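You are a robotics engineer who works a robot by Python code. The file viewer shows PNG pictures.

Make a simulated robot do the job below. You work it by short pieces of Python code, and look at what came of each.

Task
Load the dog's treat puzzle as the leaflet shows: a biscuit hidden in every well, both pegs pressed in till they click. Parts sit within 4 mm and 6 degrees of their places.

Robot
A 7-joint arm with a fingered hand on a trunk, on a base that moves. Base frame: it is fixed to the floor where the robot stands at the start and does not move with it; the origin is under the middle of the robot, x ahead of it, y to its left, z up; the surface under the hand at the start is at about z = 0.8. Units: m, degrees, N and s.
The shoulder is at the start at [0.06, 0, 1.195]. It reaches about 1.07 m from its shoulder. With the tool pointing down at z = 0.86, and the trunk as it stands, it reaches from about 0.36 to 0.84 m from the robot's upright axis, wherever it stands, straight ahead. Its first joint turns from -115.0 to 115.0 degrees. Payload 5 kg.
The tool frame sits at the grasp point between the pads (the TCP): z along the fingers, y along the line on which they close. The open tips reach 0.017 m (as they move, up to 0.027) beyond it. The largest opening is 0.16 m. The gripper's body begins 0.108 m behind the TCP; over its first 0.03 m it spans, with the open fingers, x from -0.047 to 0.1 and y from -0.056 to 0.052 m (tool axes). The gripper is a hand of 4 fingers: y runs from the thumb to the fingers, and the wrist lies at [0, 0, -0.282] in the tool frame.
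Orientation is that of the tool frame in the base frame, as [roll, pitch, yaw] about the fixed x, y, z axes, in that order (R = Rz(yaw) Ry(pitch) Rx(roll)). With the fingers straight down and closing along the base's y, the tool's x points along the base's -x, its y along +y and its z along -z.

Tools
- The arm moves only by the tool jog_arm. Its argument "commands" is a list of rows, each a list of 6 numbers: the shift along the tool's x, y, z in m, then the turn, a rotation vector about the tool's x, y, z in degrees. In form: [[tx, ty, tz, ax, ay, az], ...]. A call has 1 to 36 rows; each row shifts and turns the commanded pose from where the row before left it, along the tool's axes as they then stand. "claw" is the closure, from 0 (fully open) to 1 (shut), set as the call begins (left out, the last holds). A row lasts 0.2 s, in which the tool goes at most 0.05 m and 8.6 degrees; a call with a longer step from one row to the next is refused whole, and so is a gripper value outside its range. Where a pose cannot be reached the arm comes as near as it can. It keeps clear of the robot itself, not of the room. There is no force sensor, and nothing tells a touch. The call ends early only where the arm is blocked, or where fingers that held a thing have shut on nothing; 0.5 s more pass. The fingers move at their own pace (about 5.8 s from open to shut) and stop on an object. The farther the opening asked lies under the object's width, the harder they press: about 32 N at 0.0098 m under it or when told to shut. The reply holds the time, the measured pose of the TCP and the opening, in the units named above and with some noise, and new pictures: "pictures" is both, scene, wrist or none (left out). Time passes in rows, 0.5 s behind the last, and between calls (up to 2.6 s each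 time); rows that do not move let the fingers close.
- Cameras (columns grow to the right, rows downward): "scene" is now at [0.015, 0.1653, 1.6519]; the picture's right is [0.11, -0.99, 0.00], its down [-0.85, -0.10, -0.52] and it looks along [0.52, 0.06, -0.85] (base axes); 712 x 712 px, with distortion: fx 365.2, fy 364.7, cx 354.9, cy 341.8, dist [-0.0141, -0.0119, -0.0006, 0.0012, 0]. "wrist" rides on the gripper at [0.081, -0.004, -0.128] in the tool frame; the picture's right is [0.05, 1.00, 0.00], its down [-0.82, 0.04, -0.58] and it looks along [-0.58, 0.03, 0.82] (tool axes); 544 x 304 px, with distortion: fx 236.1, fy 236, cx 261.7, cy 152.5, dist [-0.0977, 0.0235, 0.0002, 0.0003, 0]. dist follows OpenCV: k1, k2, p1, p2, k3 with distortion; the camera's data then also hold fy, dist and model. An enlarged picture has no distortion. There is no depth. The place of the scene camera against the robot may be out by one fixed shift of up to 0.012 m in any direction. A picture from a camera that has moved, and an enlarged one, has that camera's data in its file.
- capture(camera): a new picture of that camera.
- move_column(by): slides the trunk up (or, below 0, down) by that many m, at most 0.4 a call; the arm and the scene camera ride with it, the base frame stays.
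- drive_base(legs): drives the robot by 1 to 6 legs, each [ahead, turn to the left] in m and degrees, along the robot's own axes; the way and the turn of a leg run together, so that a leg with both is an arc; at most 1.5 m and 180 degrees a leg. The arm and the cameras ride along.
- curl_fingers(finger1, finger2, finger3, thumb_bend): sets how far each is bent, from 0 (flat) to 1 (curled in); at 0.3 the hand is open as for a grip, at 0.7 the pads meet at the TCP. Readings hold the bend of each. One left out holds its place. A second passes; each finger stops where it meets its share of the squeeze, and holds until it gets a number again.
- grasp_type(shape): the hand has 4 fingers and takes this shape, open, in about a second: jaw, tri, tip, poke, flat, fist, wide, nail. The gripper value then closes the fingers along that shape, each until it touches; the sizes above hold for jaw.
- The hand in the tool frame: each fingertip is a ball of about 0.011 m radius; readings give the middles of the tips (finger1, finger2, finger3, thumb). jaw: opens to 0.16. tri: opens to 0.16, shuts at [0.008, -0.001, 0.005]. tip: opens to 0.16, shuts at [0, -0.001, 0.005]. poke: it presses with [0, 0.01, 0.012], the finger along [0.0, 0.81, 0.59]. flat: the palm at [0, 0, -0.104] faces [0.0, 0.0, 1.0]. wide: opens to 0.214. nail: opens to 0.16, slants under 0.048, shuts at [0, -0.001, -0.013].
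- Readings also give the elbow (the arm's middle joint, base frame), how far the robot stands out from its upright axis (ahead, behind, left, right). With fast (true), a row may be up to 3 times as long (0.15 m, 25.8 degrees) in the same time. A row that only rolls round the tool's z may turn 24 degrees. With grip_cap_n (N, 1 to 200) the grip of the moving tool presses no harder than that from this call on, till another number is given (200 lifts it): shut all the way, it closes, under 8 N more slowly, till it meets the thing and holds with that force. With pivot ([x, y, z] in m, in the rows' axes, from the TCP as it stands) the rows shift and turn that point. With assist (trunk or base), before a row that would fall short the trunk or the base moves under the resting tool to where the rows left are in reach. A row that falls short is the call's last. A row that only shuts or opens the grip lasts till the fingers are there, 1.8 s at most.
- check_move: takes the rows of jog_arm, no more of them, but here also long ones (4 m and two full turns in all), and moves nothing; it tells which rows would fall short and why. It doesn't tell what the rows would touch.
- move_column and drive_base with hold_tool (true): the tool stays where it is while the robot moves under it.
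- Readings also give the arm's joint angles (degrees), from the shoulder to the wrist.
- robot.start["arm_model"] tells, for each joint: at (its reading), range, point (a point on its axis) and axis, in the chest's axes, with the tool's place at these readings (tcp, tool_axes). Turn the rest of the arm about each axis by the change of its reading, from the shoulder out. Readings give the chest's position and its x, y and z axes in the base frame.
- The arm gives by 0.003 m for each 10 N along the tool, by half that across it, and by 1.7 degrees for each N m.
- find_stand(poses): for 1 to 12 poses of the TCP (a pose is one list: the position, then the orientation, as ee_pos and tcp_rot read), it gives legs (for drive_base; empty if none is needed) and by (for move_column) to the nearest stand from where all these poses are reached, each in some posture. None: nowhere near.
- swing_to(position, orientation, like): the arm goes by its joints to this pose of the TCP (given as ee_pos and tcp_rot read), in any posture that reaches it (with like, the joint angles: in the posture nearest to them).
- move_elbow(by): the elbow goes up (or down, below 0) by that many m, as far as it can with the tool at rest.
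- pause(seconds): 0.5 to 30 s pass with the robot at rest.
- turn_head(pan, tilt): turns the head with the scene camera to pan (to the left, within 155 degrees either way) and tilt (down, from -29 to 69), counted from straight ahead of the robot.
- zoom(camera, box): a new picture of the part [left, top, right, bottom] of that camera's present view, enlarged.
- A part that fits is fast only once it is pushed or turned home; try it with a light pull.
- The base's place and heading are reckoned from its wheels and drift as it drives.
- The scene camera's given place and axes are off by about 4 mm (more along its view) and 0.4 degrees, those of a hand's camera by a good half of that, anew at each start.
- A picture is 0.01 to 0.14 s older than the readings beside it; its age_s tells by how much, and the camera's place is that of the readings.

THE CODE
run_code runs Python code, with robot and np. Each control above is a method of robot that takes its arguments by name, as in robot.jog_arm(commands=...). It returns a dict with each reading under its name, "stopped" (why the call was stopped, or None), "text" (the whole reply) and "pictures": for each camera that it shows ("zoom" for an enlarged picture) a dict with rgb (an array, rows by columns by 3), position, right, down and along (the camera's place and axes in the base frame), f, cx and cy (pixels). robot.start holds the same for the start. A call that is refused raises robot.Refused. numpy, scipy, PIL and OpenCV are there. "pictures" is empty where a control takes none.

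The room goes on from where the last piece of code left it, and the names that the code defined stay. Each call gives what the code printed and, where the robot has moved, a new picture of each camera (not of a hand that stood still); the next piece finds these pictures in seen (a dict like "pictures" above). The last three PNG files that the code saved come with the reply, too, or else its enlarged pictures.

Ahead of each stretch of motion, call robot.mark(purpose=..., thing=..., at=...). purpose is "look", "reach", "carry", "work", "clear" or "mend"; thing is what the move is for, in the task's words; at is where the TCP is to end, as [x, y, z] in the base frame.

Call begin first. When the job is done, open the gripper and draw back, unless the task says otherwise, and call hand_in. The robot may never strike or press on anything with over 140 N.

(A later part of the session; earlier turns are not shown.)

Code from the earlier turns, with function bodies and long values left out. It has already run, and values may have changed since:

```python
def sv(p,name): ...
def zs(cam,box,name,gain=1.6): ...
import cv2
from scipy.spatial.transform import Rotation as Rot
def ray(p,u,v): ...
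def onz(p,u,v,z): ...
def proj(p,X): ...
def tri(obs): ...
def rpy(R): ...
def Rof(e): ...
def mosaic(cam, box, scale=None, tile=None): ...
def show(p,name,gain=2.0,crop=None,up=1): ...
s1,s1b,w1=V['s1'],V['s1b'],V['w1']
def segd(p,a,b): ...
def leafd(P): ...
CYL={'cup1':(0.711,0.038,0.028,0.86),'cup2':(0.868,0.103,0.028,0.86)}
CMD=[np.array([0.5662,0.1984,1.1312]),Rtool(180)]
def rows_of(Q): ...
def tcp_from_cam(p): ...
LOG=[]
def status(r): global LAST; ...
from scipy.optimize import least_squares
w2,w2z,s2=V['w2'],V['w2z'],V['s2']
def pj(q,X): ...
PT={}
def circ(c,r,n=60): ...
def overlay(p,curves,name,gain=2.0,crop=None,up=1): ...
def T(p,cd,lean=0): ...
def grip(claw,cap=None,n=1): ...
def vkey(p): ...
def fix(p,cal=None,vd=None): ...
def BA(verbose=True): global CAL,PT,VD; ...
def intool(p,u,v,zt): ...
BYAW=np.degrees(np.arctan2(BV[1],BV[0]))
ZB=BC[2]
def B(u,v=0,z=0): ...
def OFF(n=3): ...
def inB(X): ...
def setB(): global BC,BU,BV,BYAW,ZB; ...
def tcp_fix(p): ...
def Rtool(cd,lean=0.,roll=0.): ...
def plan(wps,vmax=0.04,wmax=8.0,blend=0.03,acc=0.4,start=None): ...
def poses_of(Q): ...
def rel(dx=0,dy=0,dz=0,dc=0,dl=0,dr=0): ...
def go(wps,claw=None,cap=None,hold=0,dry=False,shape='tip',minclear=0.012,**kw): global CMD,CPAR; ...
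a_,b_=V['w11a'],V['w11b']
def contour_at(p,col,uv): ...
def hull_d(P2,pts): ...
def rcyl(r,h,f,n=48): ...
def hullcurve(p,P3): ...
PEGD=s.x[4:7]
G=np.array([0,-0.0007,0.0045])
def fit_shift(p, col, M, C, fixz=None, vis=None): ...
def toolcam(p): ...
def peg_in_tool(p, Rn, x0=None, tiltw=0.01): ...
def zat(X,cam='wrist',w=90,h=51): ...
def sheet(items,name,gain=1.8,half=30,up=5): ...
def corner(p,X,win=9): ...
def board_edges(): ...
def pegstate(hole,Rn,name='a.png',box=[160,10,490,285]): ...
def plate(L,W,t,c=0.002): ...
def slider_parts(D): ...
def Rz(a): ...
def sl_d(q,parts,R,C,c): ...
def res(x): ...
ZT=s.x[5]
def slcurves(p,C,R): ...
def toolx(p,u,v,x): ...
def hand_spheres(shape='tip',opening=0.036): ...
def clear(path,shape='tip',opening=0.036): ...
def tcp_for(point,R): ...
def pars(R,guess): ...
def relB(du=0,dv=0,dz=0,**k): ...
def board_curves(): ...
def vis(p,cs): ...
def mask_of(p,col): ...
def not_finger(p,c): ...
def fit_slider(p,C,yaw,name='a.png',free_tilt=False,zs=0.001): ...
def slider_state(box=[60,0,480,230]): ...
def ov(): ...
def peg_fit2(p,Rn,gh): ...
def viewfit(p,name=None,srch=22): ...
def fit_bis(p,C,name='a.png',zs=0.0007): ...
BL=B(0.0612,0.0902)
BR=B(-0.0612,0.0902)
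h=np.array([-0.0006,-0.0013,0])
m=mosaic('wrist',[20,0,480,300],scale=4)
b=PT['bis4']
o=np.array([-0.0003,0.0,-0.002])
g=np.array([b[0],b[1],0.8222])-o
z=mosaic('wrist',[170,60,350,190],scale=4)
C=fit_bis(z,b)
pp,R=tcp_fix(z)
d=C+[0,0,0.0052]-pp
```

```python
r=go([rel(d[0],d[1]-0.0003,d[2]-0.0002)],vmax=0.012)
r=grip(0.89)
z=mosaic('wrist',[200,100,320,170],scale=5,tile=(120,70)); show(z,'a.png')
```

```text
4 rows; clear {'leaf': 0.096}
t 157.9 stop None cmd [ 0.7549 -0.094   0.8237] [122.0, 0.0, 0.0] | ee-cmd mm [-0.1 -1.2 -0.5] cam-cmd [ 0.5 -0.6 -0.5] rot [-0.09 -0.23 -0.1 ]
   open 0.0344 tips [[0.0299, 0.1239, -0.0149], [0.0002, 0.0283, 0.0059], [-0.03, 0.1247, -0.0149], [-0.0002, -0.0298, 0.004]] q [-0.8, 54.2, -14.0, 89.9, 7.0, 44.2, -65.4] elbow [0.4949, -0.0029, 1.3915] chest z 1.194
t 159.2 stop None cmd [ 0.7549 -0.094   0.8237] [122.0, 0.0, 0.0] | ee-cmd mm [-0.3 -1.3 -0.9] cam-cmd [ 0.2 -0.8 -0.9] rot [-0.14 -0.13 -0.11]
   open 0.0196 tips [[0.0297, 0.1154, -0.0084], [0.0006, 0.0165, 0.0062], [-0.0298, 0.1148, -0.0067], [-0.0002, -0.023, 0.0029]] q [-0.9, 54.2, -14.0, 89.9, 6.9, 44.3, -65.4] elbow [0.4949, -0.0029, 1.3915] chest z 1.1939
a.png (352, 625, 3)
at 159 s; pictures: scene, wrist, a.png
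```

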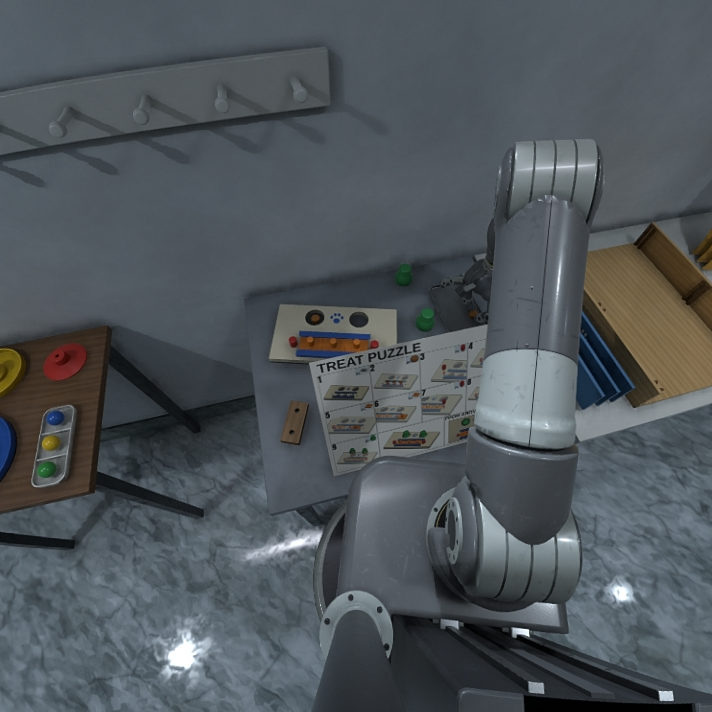

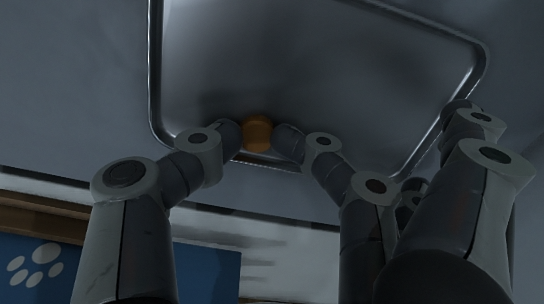

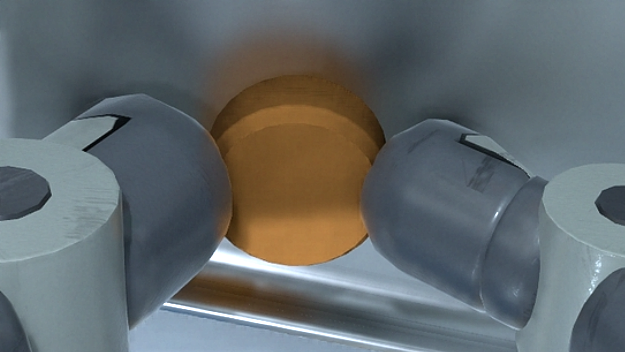

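```python
del CYL['bis4']; IGN={'board'}
h=np.array([-0.0005,-0.0008,0]); o=np.array([-0.0002,-0.0002,-0.002])
g=BR+[0,0,0.020]-Rtool(122)@h-o
robot.mark(purpose='carry',thing='biscuit',at=[float(v) for v in g])
r=go([rel(dz=0.08),(0.715,0.10,0.91,122,0,0),(g[0],g[1],0.89,122,0,0),(*g,122,0,0)],vmax=0.04,acc=0.25,hold=1)
m=mosaic('wrist',[60,0,480,260],scale=4); viewfit(m)
overlay(m,[circ(BR,0.027),circ(BR+[0,0,0.015],0.011)]+vis(m,board_curves()),'a.png',1.8,crop=[400,300,1400,1000])
```

```text
15 rows; clear {'leaf': 0.097, 'cup1': 0.035, 'cup2': 0.048, 'knob2': 0.027, 'pegR': 0.028}
t 162.9 stop None cmd [0.6906 0.2245 0.8466] [122.0, 0.0, 0.0] | ee-cmd mm [-0.8 -0.8 -2.5] cam-cmd [-0.9  0.6 -2. ] rot [-0.13  0.1   0.06]
   open 0.0181 tips [[0.0305, 0.1078, -0.0021], [-0.0001, 0.0181, 0.0055], [-0.0298, 0.1071, -0.0013], [0.0006, -0.0224, 0.0042]] q [-34.1, 49.5, -15.0, 96.2, 8.0, 43.0, -34.6] elbow [0.4286, 0.1692, 1.4175] chest z 1.1956
viewfit n 80 med 0.08 mm [ 1.83 -0.09 -0.81] deg [-0.1   0.12  0.12] tcp-cmd [ 0.8   0.36 -2.81]
at 163 s; pictures: scene, wrist, a.png
```

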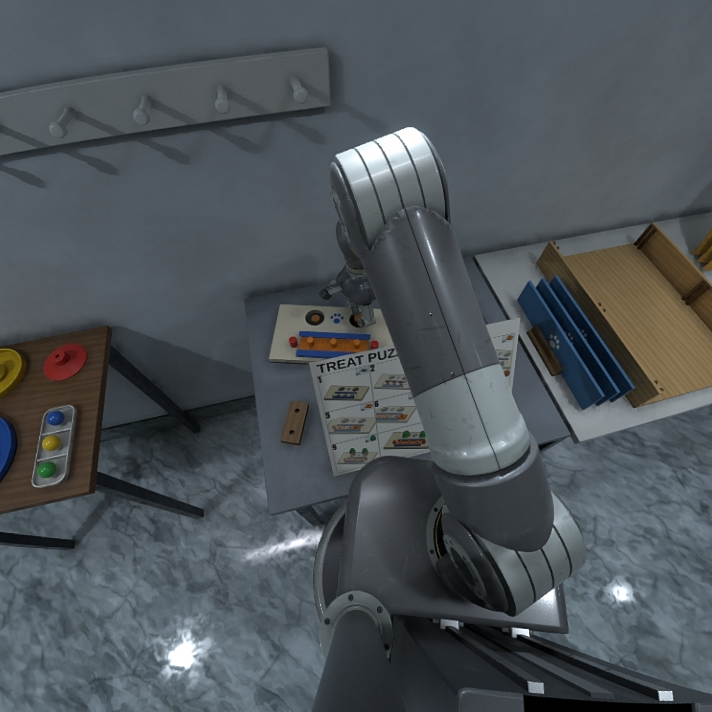

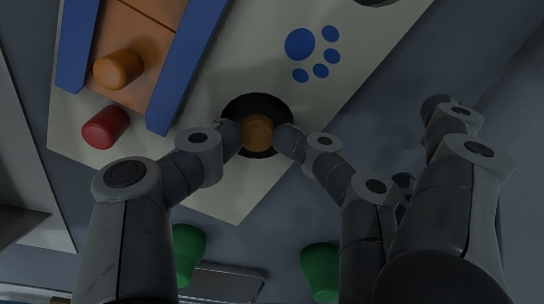

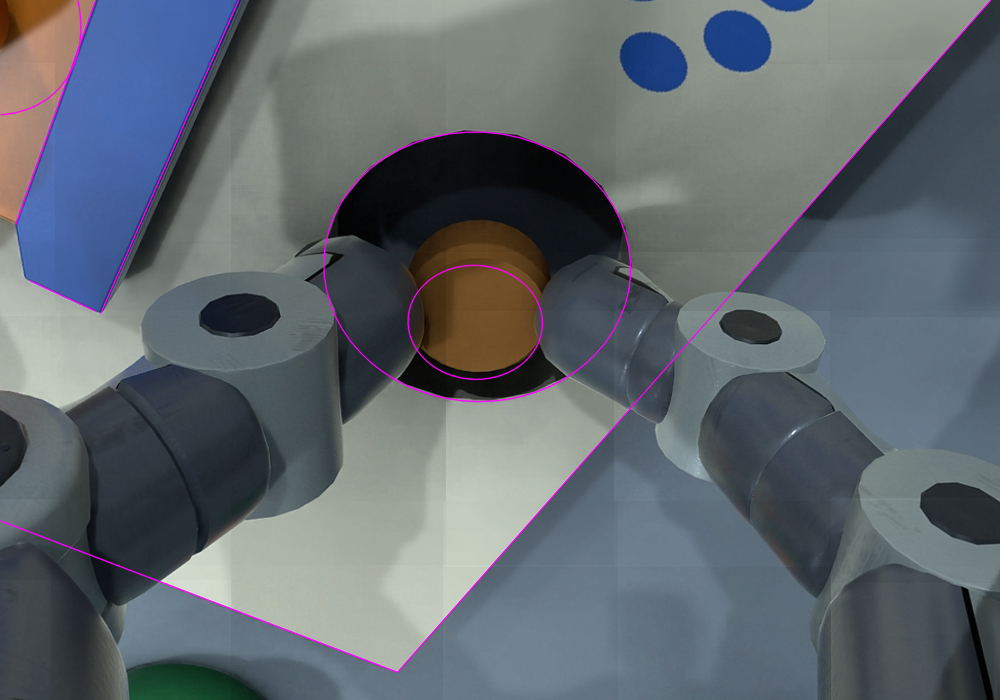

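```python
robot.mark(purpose='clear',thing='biscuit',at=[float(v) for v in CMD[0]+[0,0,0.05]])
r=grip(0.79)
m=mosaic('wrist',[60,0,480,260],scale=4); viewfit(m)
z=mosaic('wrist',[170,60,350,190],scale=4)
C=fit_bis(z,BR+[0,0,-0.0035],zs=0.0002); print(inB(C),inB(BR))
def cup_parts(D):
    rb,h1,h2,rk,H=D
    return np.vstack([circ([0,0,0],rb,48),circ([0,0,h1],rb,48),circ([0,0,h2],rk,48)]),rcyl(rk,H-h2,0.002)+[0,0,h2]
obs=[(i,p,contour_at(p,'green',pj(fix(p),PT[k]-[0,0,0.02]))) for i,(k,ps) in enumerate((('cup1',[w1,s1,b_]),('cup2',[w1,s2,w2]))) for p in ps]
def res(x): return np.concatenate([sl_d(fix(p),cup_parts(x[:5]),np.eye(3),np.r_[x[5+2*i:7+2*i],ZT],c) for i,p,c in obs])
s=least_squares(res,np.r_[0.026,0.012,0.03,0.0165,0.055,PT['cup1'][:2],PT['cup2'][:2]],loss='soft_l1',x_scale=0.001); print(s.x,np.median(np.abs(s.fun)))
CD=s.x[:5]; CUP=[np.r_[s.x[5+2*i:7+2*i],ZT] for i in range(2)]
def cupcurves(p,C,R=np.eye(3)): return [hullcurve(p,M@R.T+C) for M in cup_parts(CD)]
overlay(w2,cupcurves(w2,CUP[1]),'b.png',crop=[0,0,600,350]); overlay(b_,cupcurves(b_,CUP[0]),'c.png',crop=[150,720,350,920],up=3)
```

```text
t 164.4 stop None cmd [0.6906 0.2245 0.8466] [122.0, 0.0, 0.0] | ee-cmd mm [-0.4 -0.9 -2.4] cam-cmd [-0.4  0.4 -1.9] rot [-0.13  0.1   0.07]
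   open 0.0313 tips [[0.03, 0.1258, -0.0146], [0.0011, 0.0272, 0.0077], [-0.0298, 0.1248, -0.0137], [0.001, -0.0295, 0.0041]] q [-34.1, 49.5, -15.0, 96.1, 7.9, 43.0, -34.6] elbow [0.4277, 0.1716, 1.4157] chest z 1.1956
viewfit n 81 med 0.07 mm [ 1.73  0.04 -0.83] deg [-0.1   0.1   0.12] tcp-cmd [ 1.26  0.29 -2.7 ]
bis [0.6914 0.2234 0.8211] [ 1.3349 -0.0161  0.0359] 0.2589116528346551
[-61.3  91.5  -3.5] [-61.2  90.2   0. ]
[0.0244 0.0179 0.0386 0.0175 0.0548 0.7115 0.0397 0.8654 0.1068] 1.655852729728167
at 164 s; pictures: scene, wrist, a.png, b.png, c.png
```

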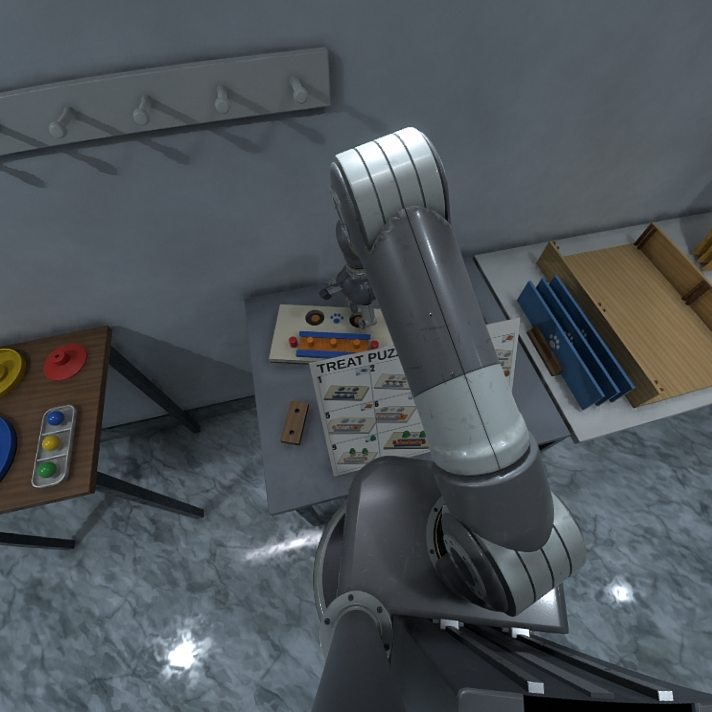

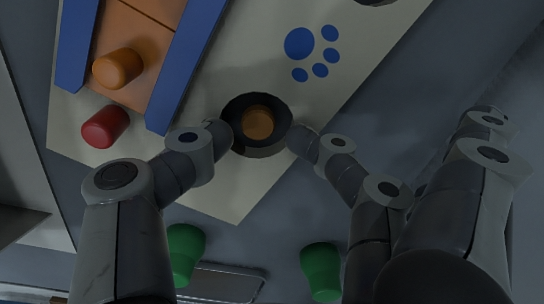

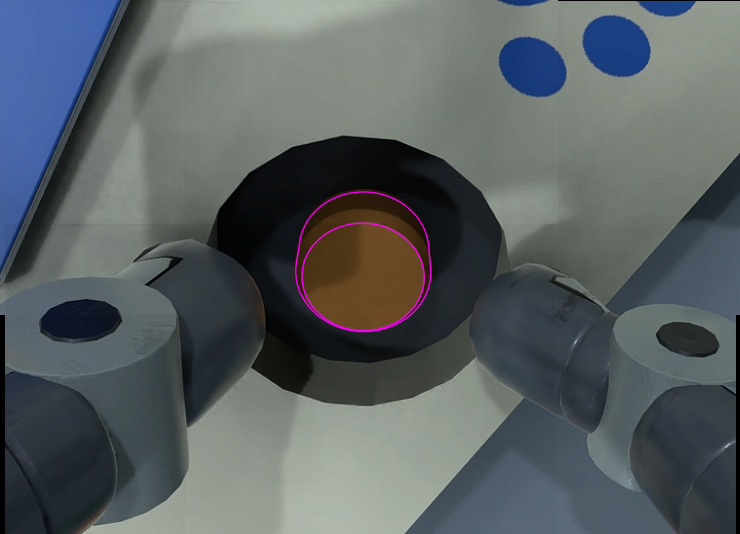

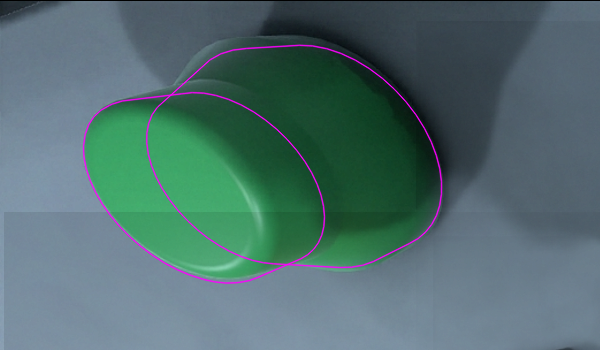

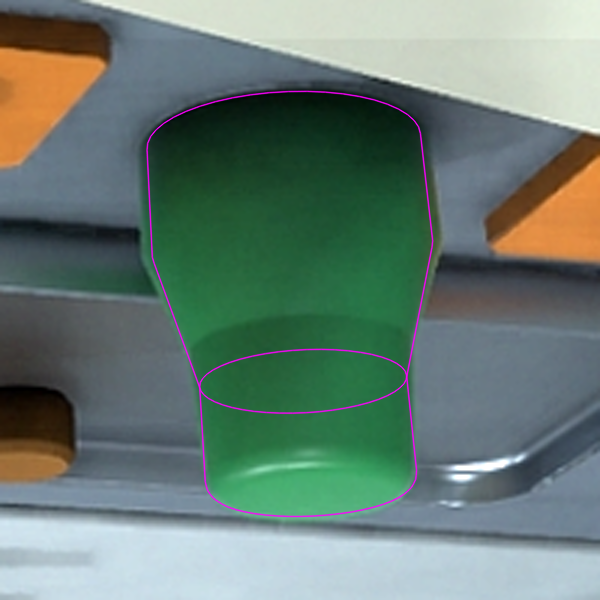

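```python
_m0=mask_of
def mask_of(p,col):
    if col!='green': return _m0(p,col)
    im=cv2.GaussianBlur(p['rgb'].astype(np.float32),(0,0),0.8); return (2*im[...,1]-im[...,0]-im[...,2]>0.2*im[...,1]+1.5)
def cup_parts(D):
    rb,h1,h2,rk,H,rt,r0=D
    return np.vstack([circ([0,0,0],r0,48),circ([0,0,0.002],rb,48),circ([0,0,h1],rb,48),circ([0,0,h2],rk,48)]),np.vstack([circ([0,0,h2],rk,48),rcyl(rt,0.003,0.002)+[0,0,H-0.003]])
obs=[(i,p,contour_at(p,'green',pj(fix(p),PT[k]-[0,0,0.02]))) for i,(k,ps) in enumerate((('cup1',[w1,s1,b_]),('cup2',[w1,s2,w2]))) for p in ps]
def res(x): return np.concatenate([sl_d(fix(p),cup_parts(x[:7]),np.eye(3),np.r_[x[7+2*i:9+2*i],ZT],c) for i,p,c in obs])
s=least_squares(res,np.r_[0.0258,0.017,0.034,0.0185,0.055,0.0175,0.025,CUP[0][:2],CUP[1][:2]],loss='soft_l1',x_scale=0.001); print(s.x,np.median(np.abs(s.fun)))
CD=s.x[:7]; CUP=[np.r_[s.x[7+2*i:9+2*i],ZT] for i in range(2)]
overlay(b_,cupcurves(b_,CUP[0]),'c.png',crop=[150,720,350,920],up=3)
def fit_cup(p,C,name='a.png',free_tilt=False,zs=0.001):
    q=fix(p); c=contour_at(p,'green',pj(q,C+[0,0,0.04])); parts=cup_parts(CD); H,W=p['rgb'].shape[:2]
    c=c[(c[:,0]>15)&(c[:,1]>15)&(c[:,0]<W-15)&(c[:,1]<H-15)]; c=c[not_finger(p,c)]; k=1.0*free_tilt
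    def pose(x): return Rot.from_rotvec([k*x[3],k*x[4],0]).as_matrix(),C+x[:3]
    f=lambda x: np.r_[sl_d(q,parts,*pose(x),c)+x[5],[x[2]/zs]*10,x[3:5]/0.03]
    s=least_squares(f,np.zeros(6),loss='soft_l1',x_scale=[1e-3]*3+[0.02]*2+[1])
    R,C2=pose(s.x); print('cup',C2,'tilt',np.round(np.degrees(s.x[3:5]),2),'bias',round(s.x[5],2),'med',round(float(np.median(np.abs(s.fun))),2))
    if name: overlay(p,cupcurves(p,C2,R),name,1.6)
    return C2,R
IGN={'board','cup1','cup1b'}
Rg=Rtool(122,0,2); o=np.array([-0.0003,-0.0003,-0.0016]); g=tcp_for(CUP[0]+[0,0,0.045],Rg)-o
robot.mark(purpose='reach',thing='cup',at=[float(v) for v in g])
r=go([rel(dz=0.055),(g[0],g[1],0.905,122,0,2),(g[0],g[1],0.882,122,0,2)],acc=0.3,blend=0.025,hold=1,claw=0.69)
z=mosaic('wrist',[170,40,350,190],scale=4)
C,_=fit_cup(z,CUP[0]); pp,R=tcp_fix(z); d=C+[0,0,0.045]-(pp+R@G); print(d)
```

```text
[0.0258 0.0187 0.0346 0.0191 0.0557 0.0172 0.0248 0.7113 0.0399 0.8659
 0.1065] 0.919600210771776
10 rows; clear {'leaf': 0.095, 'cup2': 0.04, 'knob2': 0.031, 'pegR': 0.032}
t 166.8 stop None cmd [0.7121 0.0405 0.882 ] [122.0, 0.0, 2.0] | ee-cmd mm [ 0.6  0.3 -1.2] cam-cmd [ 0.4 -0.2 -2.6] rot [-0.08  0.01 -0.21]
   open 0.047 tips [[0.03, 0.1258, -0.0146], [-0.0004, 0.034, 0.0068], [-0.0298, 0.1248, -0.0137], [-0.0001, -0.0367, 0.0035]] q [-15.4, 42.3, -14.9, 103.4, 8.5, 40.7, -53.5] elbow [0.4407, 0.0658, 1.4519] chest z 1.1954
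cup [0.7096 0.0409 0.8008] tilt [0. 0.] bias -0.08 med 0.51
[-0.0024  0.0009 -0.0291]
at 167 s; pictures: scene, wrist, c.png, a.png
```

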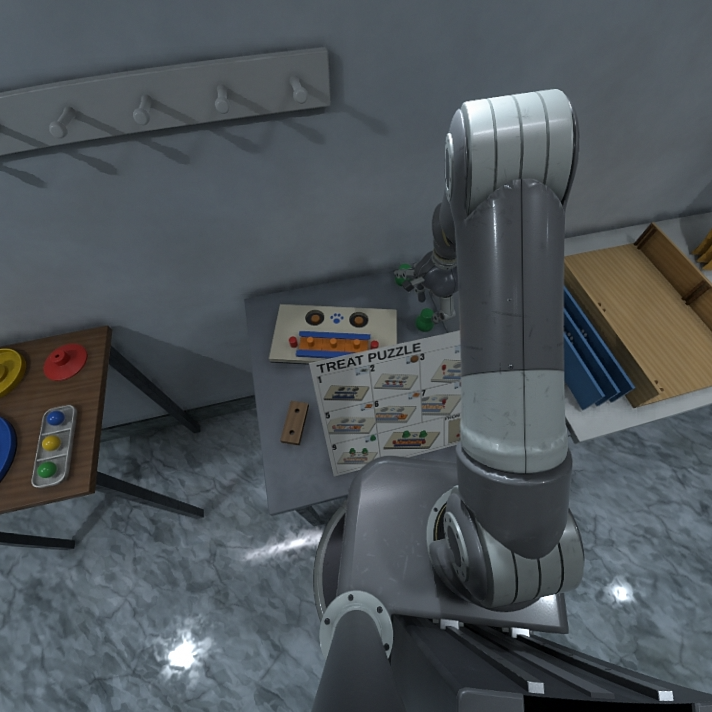

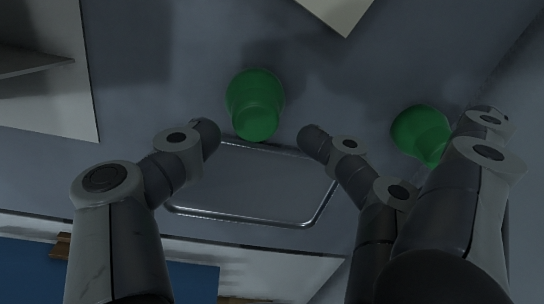

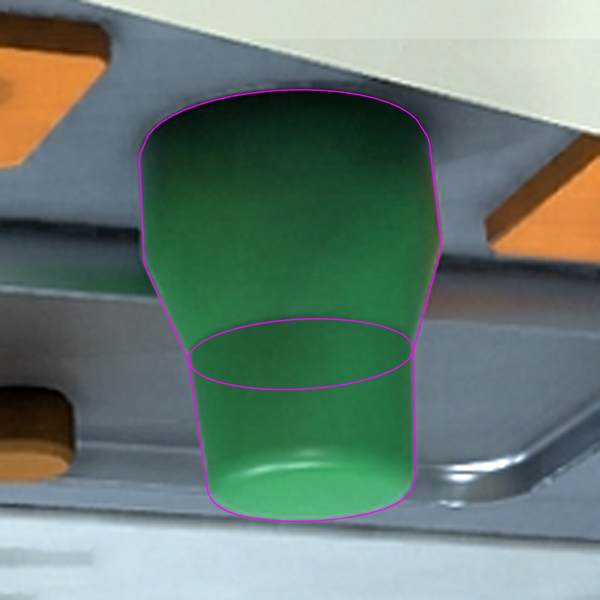

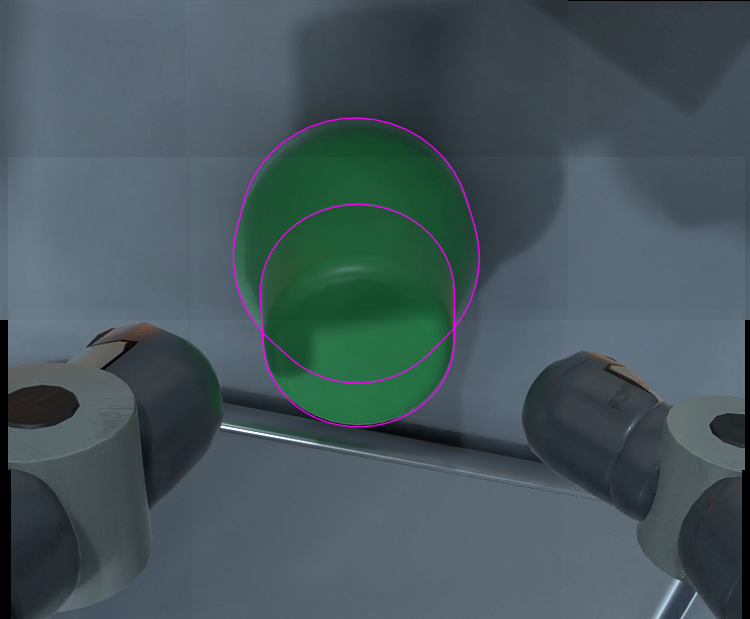

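```python
CUP[0]=C
r=go([rel(d[0]+0.0003,d[1],-0.006),rel(d[0]+0.0003,d[1],d[2])],vmax=0.012,blend=0.004)
r=grip(1,cap=14)
z=mosaic('wrist',[170,50,350,200],scale=4)
C,Rc=fit_cup(z,CUP[0],free_tilt=True); pp,R=tcp_fix(z); CC=R.T@(C-pp); CR=R.T@Rc; print(CC,R.T@(C+Rc@[0,0,0.045]-pp))
```

```text
5 rows; clear {'leaf': 0.089, 'cup2': 0.02, 'cup2b': 0.032}
t 168.2 stop None cmd [0.71   0.0413 0.8529] [122.0, 0.0, 2.0] | ee-cmd mm [ 1.  -0.2 -2.5] cam-cmd [ 0.2 -0.8 -2.9] rot [-0.12  0.06 -0.21]
   open 0.047 tips [[0.03, 0.1258, -0.0146], [-0.0004, 0.034, 0.0068], [-0.0298, 0.1248, -0.0137], [-0.0001, -0.0367, 0.0035]] q [-14.4, 45.5, -13.5, 103.1, 10.3, 37.1, -53.1] elbow [0.4568, 0.069, 1.4374] chest z 1.1954
t 169.7 stop None cmd [0.71   0.0413 0.8529] [122.0, 0.0, 2.0] | ee-cmd mm [ 0.8 -0.  -2.5] cam-cmd [ 0.1 -0.7 -2.9] rot [-0.13  0.05 -0.2 ]
   open 0.0309 tips [[0.0297, 0.1092, -0.0032], [0.0, 0.0262, 0.0056], [-0.0302, 0.1102, -0.0032], [-0.0001, -0.0278, 0.0038]] q [-14.4, 45.5, -13.5, 103.2, 10.3, 37.1, -53.1] elbow [0.4568, 0.069, 1.4374] chest z 1.1954
cup [0.7102 0.0405 0.8008] tilt [ 0.42 -0.69] bias -1.68 med 0.48
[-0.0002 -0.0015  0.0492] [-0.0002 -0.0007  0.0042]
at 170 s; pictures: scene, wrist, a.png
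```

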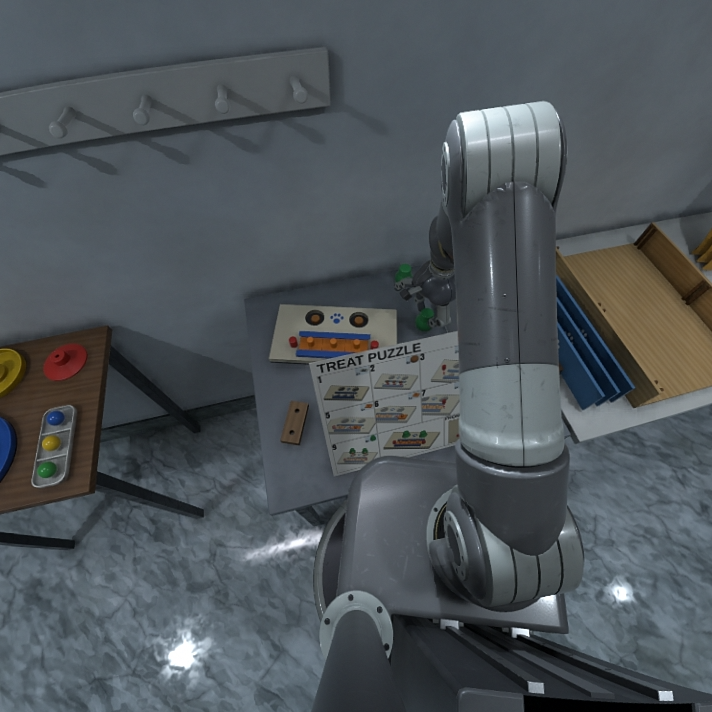

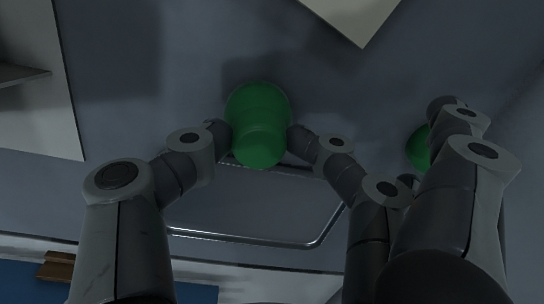

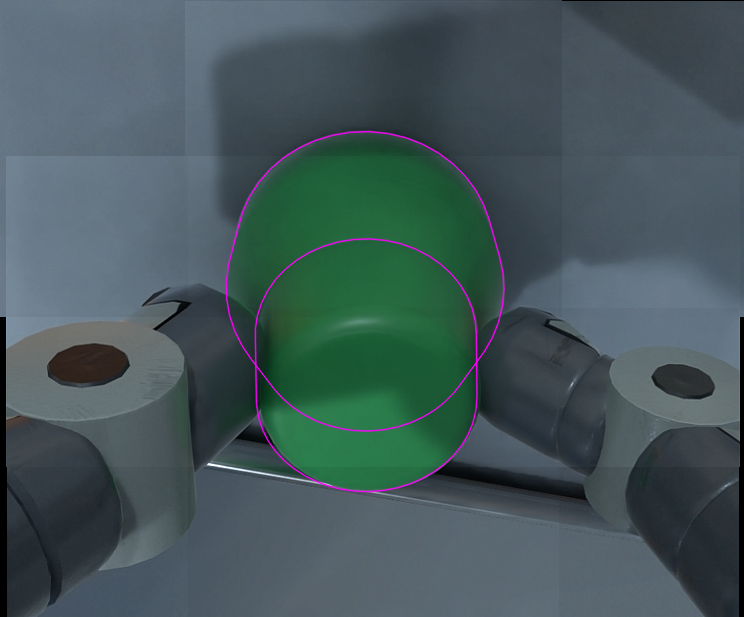

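```python
del CYL['cup1'],CYL['cup1b']; IGN={'board'}
pr=(122,0,1.5); o=np.array([0.0009,0.0003,-0.0026]); g=BR+[0,0,0.006]-Rtool(*pr)@CC-o
robot.mark(purpose='carry',thing='cup',at=[float(v) for v in g-[0,0,0.022]])
r=go([rel(dz=0.055),(g[0],g[1],0.905,*pr),(*g,*pr)],acc=0.25,blend=0.02,hold=1,vmax=0.035)
def cup_state(well,box=[60,0,480,260]):
    m=mosaic('wrist',box,scale=4); viewfit(m)
    z=mosaic('wrist',[170,50,350,200],scale=4); pp,R=tcp_fix(z)
    C,Rc=fit_cup(z,pp+R@CC,free_tilt=True,name=None,zs=0.0005); print('cup - well mm',(C-well)*1e3,'in tool',R.T@(C-pp))
    overlay(z,cupcurves(z,C,Rc)+[circ(well,0.027)],'a.png',1.8); return C-well
e=cup_state(BR)
```

```text
11 rows; clear {'leaf': 0.09, 'cup2': 0.025, 'cup2b': 0.038, 'knob2': 0.044, 'pegR': 0.046}
t 172.4 stop None cmd [0.6893 0.2234 0.8824] [122.0, 0.0, 1.5] | ee-cmd mm [-0.5 -1.6 -2.1] cam-cmd [-0.1 -1.  -2.4] rot [-0.18  0.07  0.28]
   open 0.0308 tips [[0.0294, 0.0948, 0.0042], [0.0, 0.0262, 0.0056], [-0.03, 0.0976, 0.0035], [-0.0001, -0.0278, 0.0038]] q [-34.5, 44.6, -15.6, 98.9, 7.0, 43.8, -34.8] elbow [0.4137, 0.162, 1.4459] chest z 1.1956
viewfit n 110 med 0.21 mm [1.28 0.54 0.05] deg [-0.05  0.11  0.  ] tcp-cmd [ 0.88 -0.55 -2.44]
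cup [0.6896 0.2229 0.8307] tilt [0.17 0.64] bias -1.01 med 0.41
cup - well mm [-0.4212 -0.5412  6.1294] in tool [ 0.0004 -0.0015  0.0493]
at 172 s; pictures: scene, wrist, a.png
```

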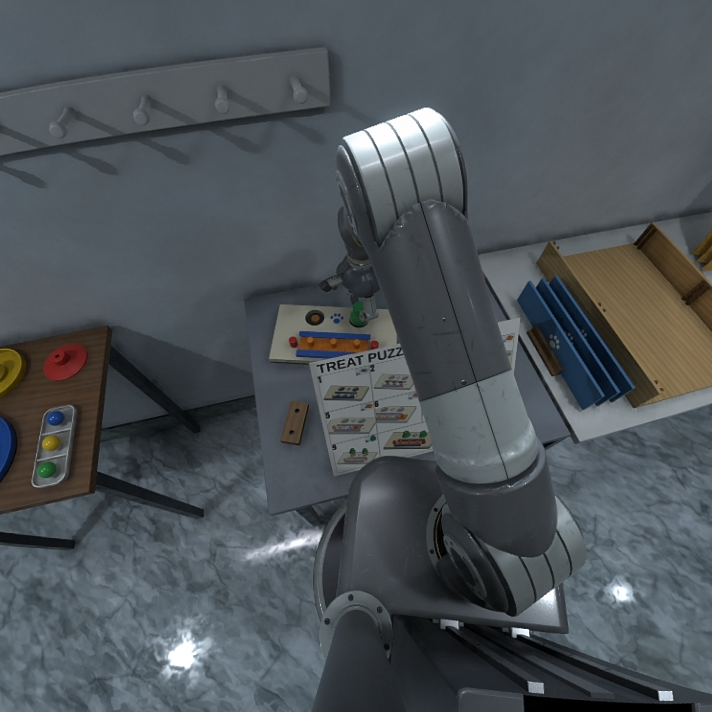

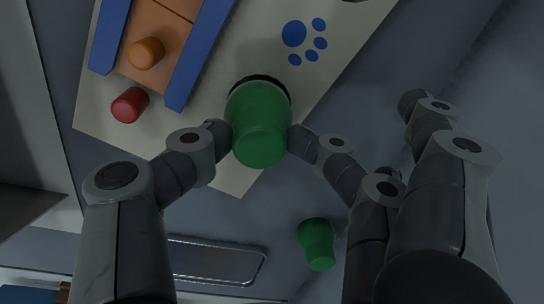

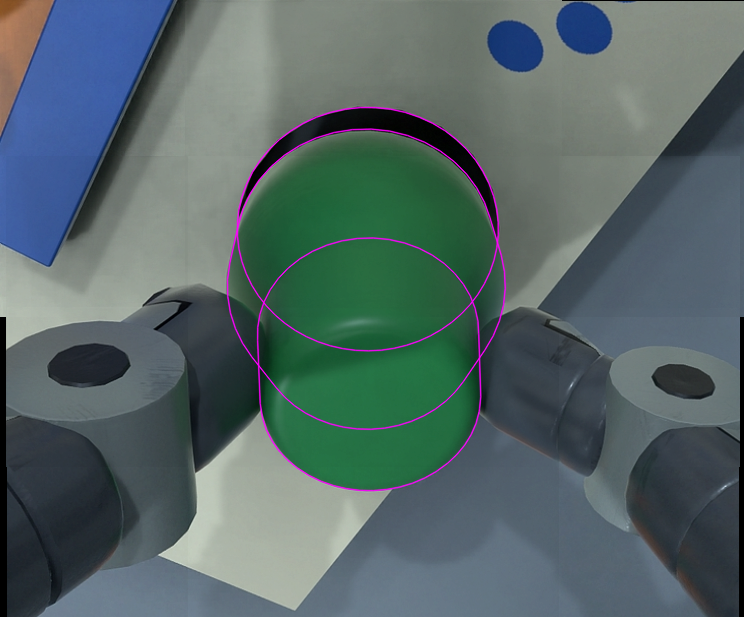

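```python
r=go([rel(-e[0],-e[1],-0.003),rel(-e[0],-e[1],-0.0115)],vmax=0.005,blend=0.001)
dz=(LOG[-1][2][2]+LOG[-1][4][2])/2-CMD[0][2]; print(dz); assert dz<0.0002
r=go([rel(0,0,-0.0113)],vmax=0.005)
e=cup_state(BR)
```

```text
5 rows; clear {'leaf': 0.135, 'knob2': 0.037, 'pegR': 0.038}
t 173.9 stop None cmd [0.6897 0.224  0.8709] [122.0, 0.0, 1.5] | ee-cmd mm [-0.6  0.1 -2.8] cam-cmd [ 0.2 -1.1 -2.3] rot [-0.06  0.1   0.29]
   open 0.0308 tips [[0.0294, 0.0948, 0.0042], [0.0, 0.0262, 0.0056], [-0.03, 0.0976, 0.0035], [-0.0001, -0.0278, 0.0038]] q [-34.1, 45.9, -15.1, 98.6, 7.7, 42.6, -34.6] elbow [0.4157, 0.1616, 1.4327] chest z 1.1956
-0.0025614307543208037
5 rows; clear {'leaf': 0.133, 'knob2': 0.031, 'pegR': 0.032}
t 175.1 stop None cmd [0.6897 0.224  0.8596] [122.0, 0.0, 1.5] | ee-cmd mm [-0.1 -0.6 -1.2] cam-cmd [-0.7 -0.4 -1.5] rot [-0.13  0.06  0.19]
   open 0.0309 tips [[0.0294, 0.0948, 0.0042], [0.0, 0.0262, 0.0056], [-0.03, 0.0976, 0.0035], [-0.0001, -0.0278, 0.0038]] q [-33.9, 47.0, -14.7, 98.3, 8.2, 41.4, -34.4] elbow [0.4251, 0.1649, 1.4301] chest z 1.1957
viewfit n 105 med 0.13 mm [1.85 0.85 0.18] deg [-0.03  0.02  0.07] tcp-cmd [ 1.15  0.44 -1.28]
cup [0.6946 0.2178 0.8091] tilt [-10.07  -6.38] bias -12.37 med 0.94
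cup - well mm [  4.5814  -5.6892 -15.4944] in tool [-0.0075 -0.0015  0.0493]
at 175 s; pictures: scene, wrist, a.png
```

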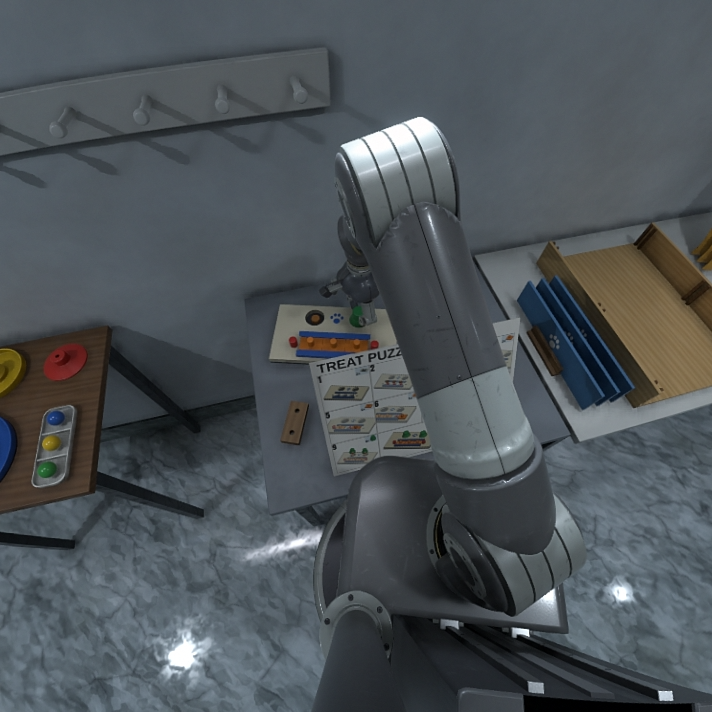

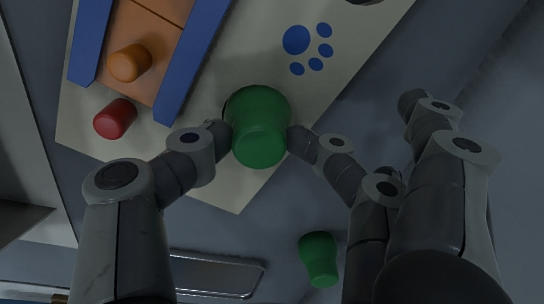

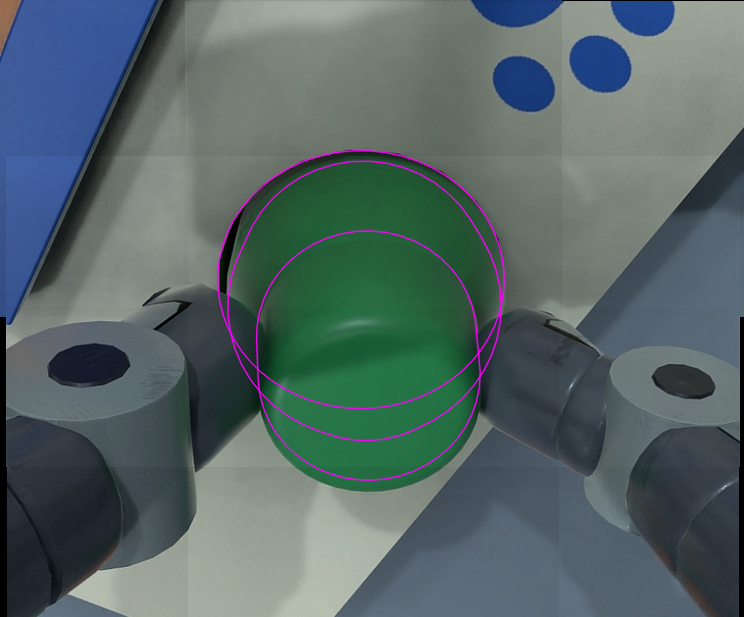

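```python
robot.mark(purpose='clear',thing='cup',at=[float(v) for v in CMD[0]+[0,0,0.045]])
r=grip(0.69,cap=200)
m=mosaic('wrist',[60,0,480,260],scale=4); viewfit(m)
overlay(m,cupcurves(m,BR-[0,0,0.0157])+[circ(BR,0.027)],'a.png',1.8,crop=[600,350,1200,850])
CYL['cupR']=(*BR[:2],0.019,ZB+0.04); IGN={'board','cup2','cup2b','cupR'}
pr=(198,14,1.5); Rg=Rtool(*pr); o=np.array([0,-0.0005,-0.002]); g=tcp_for(CUP[1]+[0,0,0.045],Rg)-o
WP=[rel(dz=0.05),(0.765,0.165,0.912,170,8,1.5),(g[0]-0.005,g[1],0.908,*pr),(g[0],g[1],0.882,*pr)]
go(WP,acc=0.3,blend=0.025,dry=True); print(clear([(g+o,Rg)],opening=0.05))
```

```text
t 176.6 stop None cmd [0.6897 0.224  0.8596] [122.0, 0.0, 1.5] | ee-cmd mm [ 0.3 -0.5 -2.8] cam-cmd [ 0.3  0.2 -2. ] rot [-0.06  0.    0.27]
   open 0.049 tips [[0.0304, 0.1249, -0.0151], [-0.0003, 0.0354, 0.0073], [-0.0304, 0.1237, -0.0142], [-0.0007, -0.0378, 0.0038]] q [-33.9, 47.1, -14.7, 98.3, 8.2, 41.4, -34.4] elbow [0.4251, 0.1649, 1.4301] chest z 1.1956
viewfit n 103 med 0.14 mm [ 1.17  0.61 -0.36] deg [-0.13  0.12 -0.01] tcp-cmd [ 1.15  0.54 -2.33]
15 rows; clear {'leaf': 0.135, 'wall': 0.027, 'knob2': 0.037, 'pegR': 0.038}
every row is in reach
fingertips at the last pose, as now bent (base frame): [[0.794, 0.215, 0.89], [0.855, 0.142, 0.873], [0.85, 0.232, 0.903], [0.878, 0.071, 0.874]]
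{'leaf': 0.2, 'wall': 0.027}
at 177 s; pictures: scene, wrist, a.png
```

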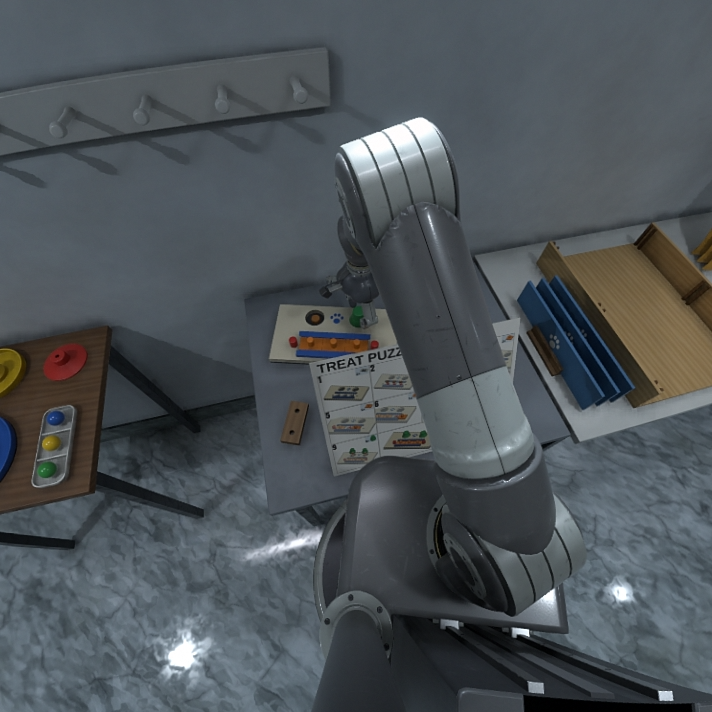

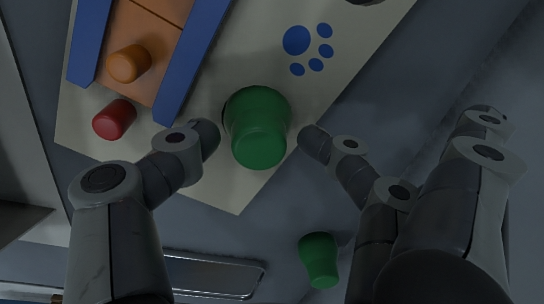

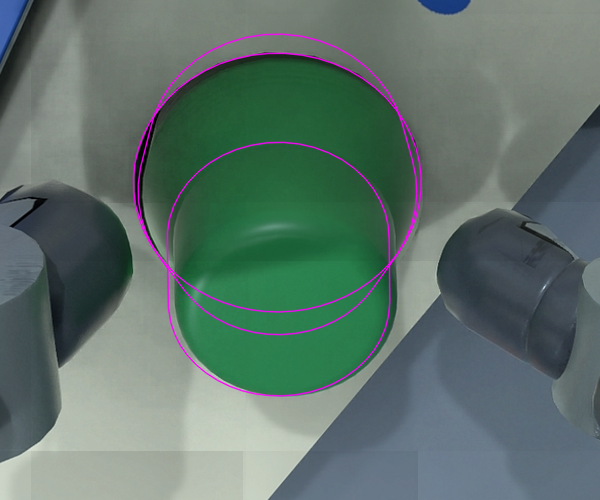

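```python
robot.mark(purpose='reach',thing='cup',at=[float(v) for v in g])
r=go(WP,acc=0.3,blend=0.025,hold=1)
z=mosaic('wrist',[170,30,350,190],scale=4)
C,_=fit_cup(z,CUP[1]); pp,R=tcp_fix(z); d=C+[0,0,0.045]-(pp+R@G); print(d)
```

```text
15 rows; clear {'leaf': 0.135, 'wall': 0.027, 'knob2': 0.037, 'pegR': 0.038}
t 180.0 stop None cmd [0.8647 0.1072 0.882 ] [198.0, 14.0, 1.5] | ee-cmd mm [ 0.3  0.2 -3.3] cam-cmd [-0.6 -0.6 -3. ] rot [-0.25 -0.01 -0.15]
   open 0.049 tips [[0.0304, 0.1249, -0.0151], [-0.0003, 0.0354, 0.0073], [-0.0304, 0.1246, -0.0154], [-0.0007, -0.0378, 0.0038]] q [-2.6, 53.5, 6.8, 80.2, -12.3, 38.3, -110.1] elbow [0.4926, 0.0195, 1.3949] chest z 1.1954
cup [0.8664 0.1059 0.7986] tilt [0. 0.] bias -2.79 med 0.43
[ 0.0011 -0.0005 -0.031 ]
at 180 s; pictures: scene, wrist, a.png
```

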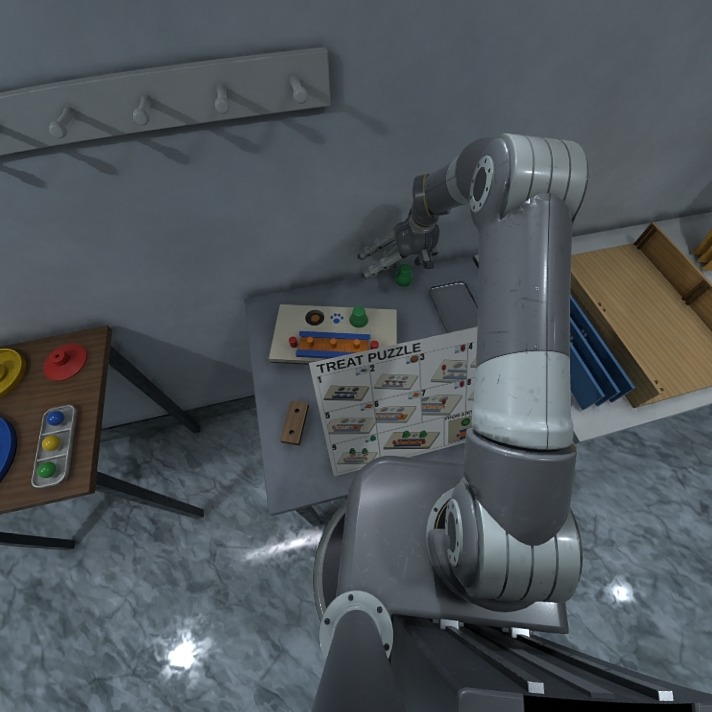

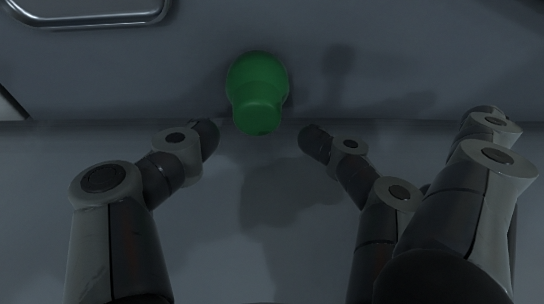

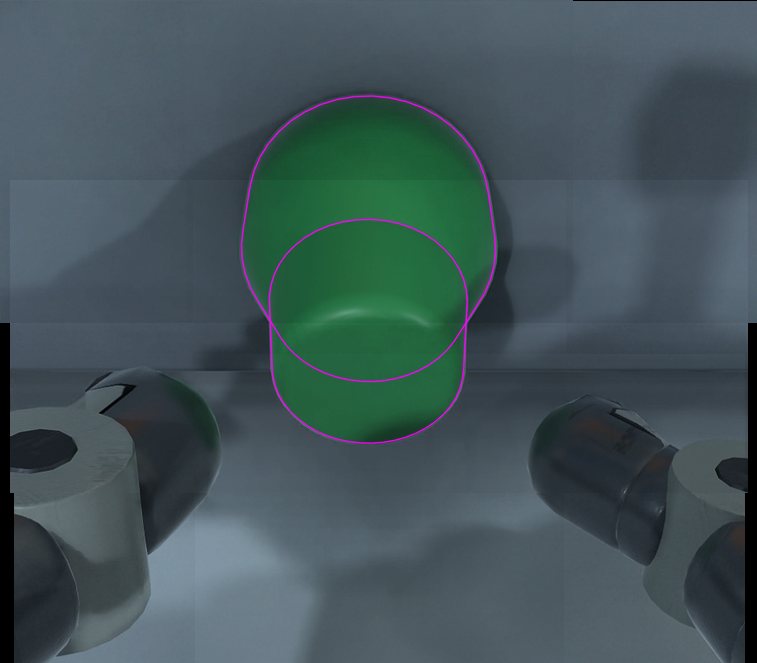

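```python
C,_=fit_cup(z,np.r_[CUP[1][:2],0.8006],zs=0.00003,name=None); d=C+[0,0,0.045]-(pp+R@G); print(d); CUP[1]=C
r=go([rel(d[0],d[1],-0.006),rel(*d)],vmax=0.012,blend=0.004)
z=mosaic('wrist',[170,40,350,200],scale=4)
zz=0.8009+(LOG[-1][4][2]-(LOG[-1][2][2]+LOG[-1][4][2]+CMD[0][2]-0.003)/3)
C,_=fit_cup(z,np.r_[CUP[1][:2],zz],zs=0.00003); pp,R=tcp_fix(z); d=C+[0,0,0.045]-(pp+R@G); print(d,R.T@d)
```

```text
cup [0.8651 0.1054 0.8006] tilt [0. 0.] bias -0.95 med 0.61
[-0.0002 -0.001  -0.029 ]
5 rows; clear {'leaf': 0.2, 'wall': 0.027}
t 181.3 stop None cmd [0.8645 0.1062 0.853 ] [198.0, 14.0, 1.5] | ee-cmd mm [-0.2  0.2 -2.7] cam-cmd [-0.8 -0.2 -1.9] rot [-0.1  -0.1  -0.17]
   open 0.049 tips [[0.0304, 0.1249, -0.0151], [-0.0003, 0.0354, 0.0073], [-0.0304, 0.1246, -0.0154], [-0.0007, -0.0378, 0.0038]] q [-2.5, 56.3, 6.8, 79.7, -12.0, 35.6, -109.2] elbow [0.5051, 0.0197, 1.3763] chest z 1.1954
cup [0.864  0.1055 0.8015] tilt [0. 0.] bias 0.41 med 0.65
[-0.001  -0.0004 -0.0002] [ 0.001  -0.     -0.0001]
at 181 s; pictures: scene, wrist, a.png
```

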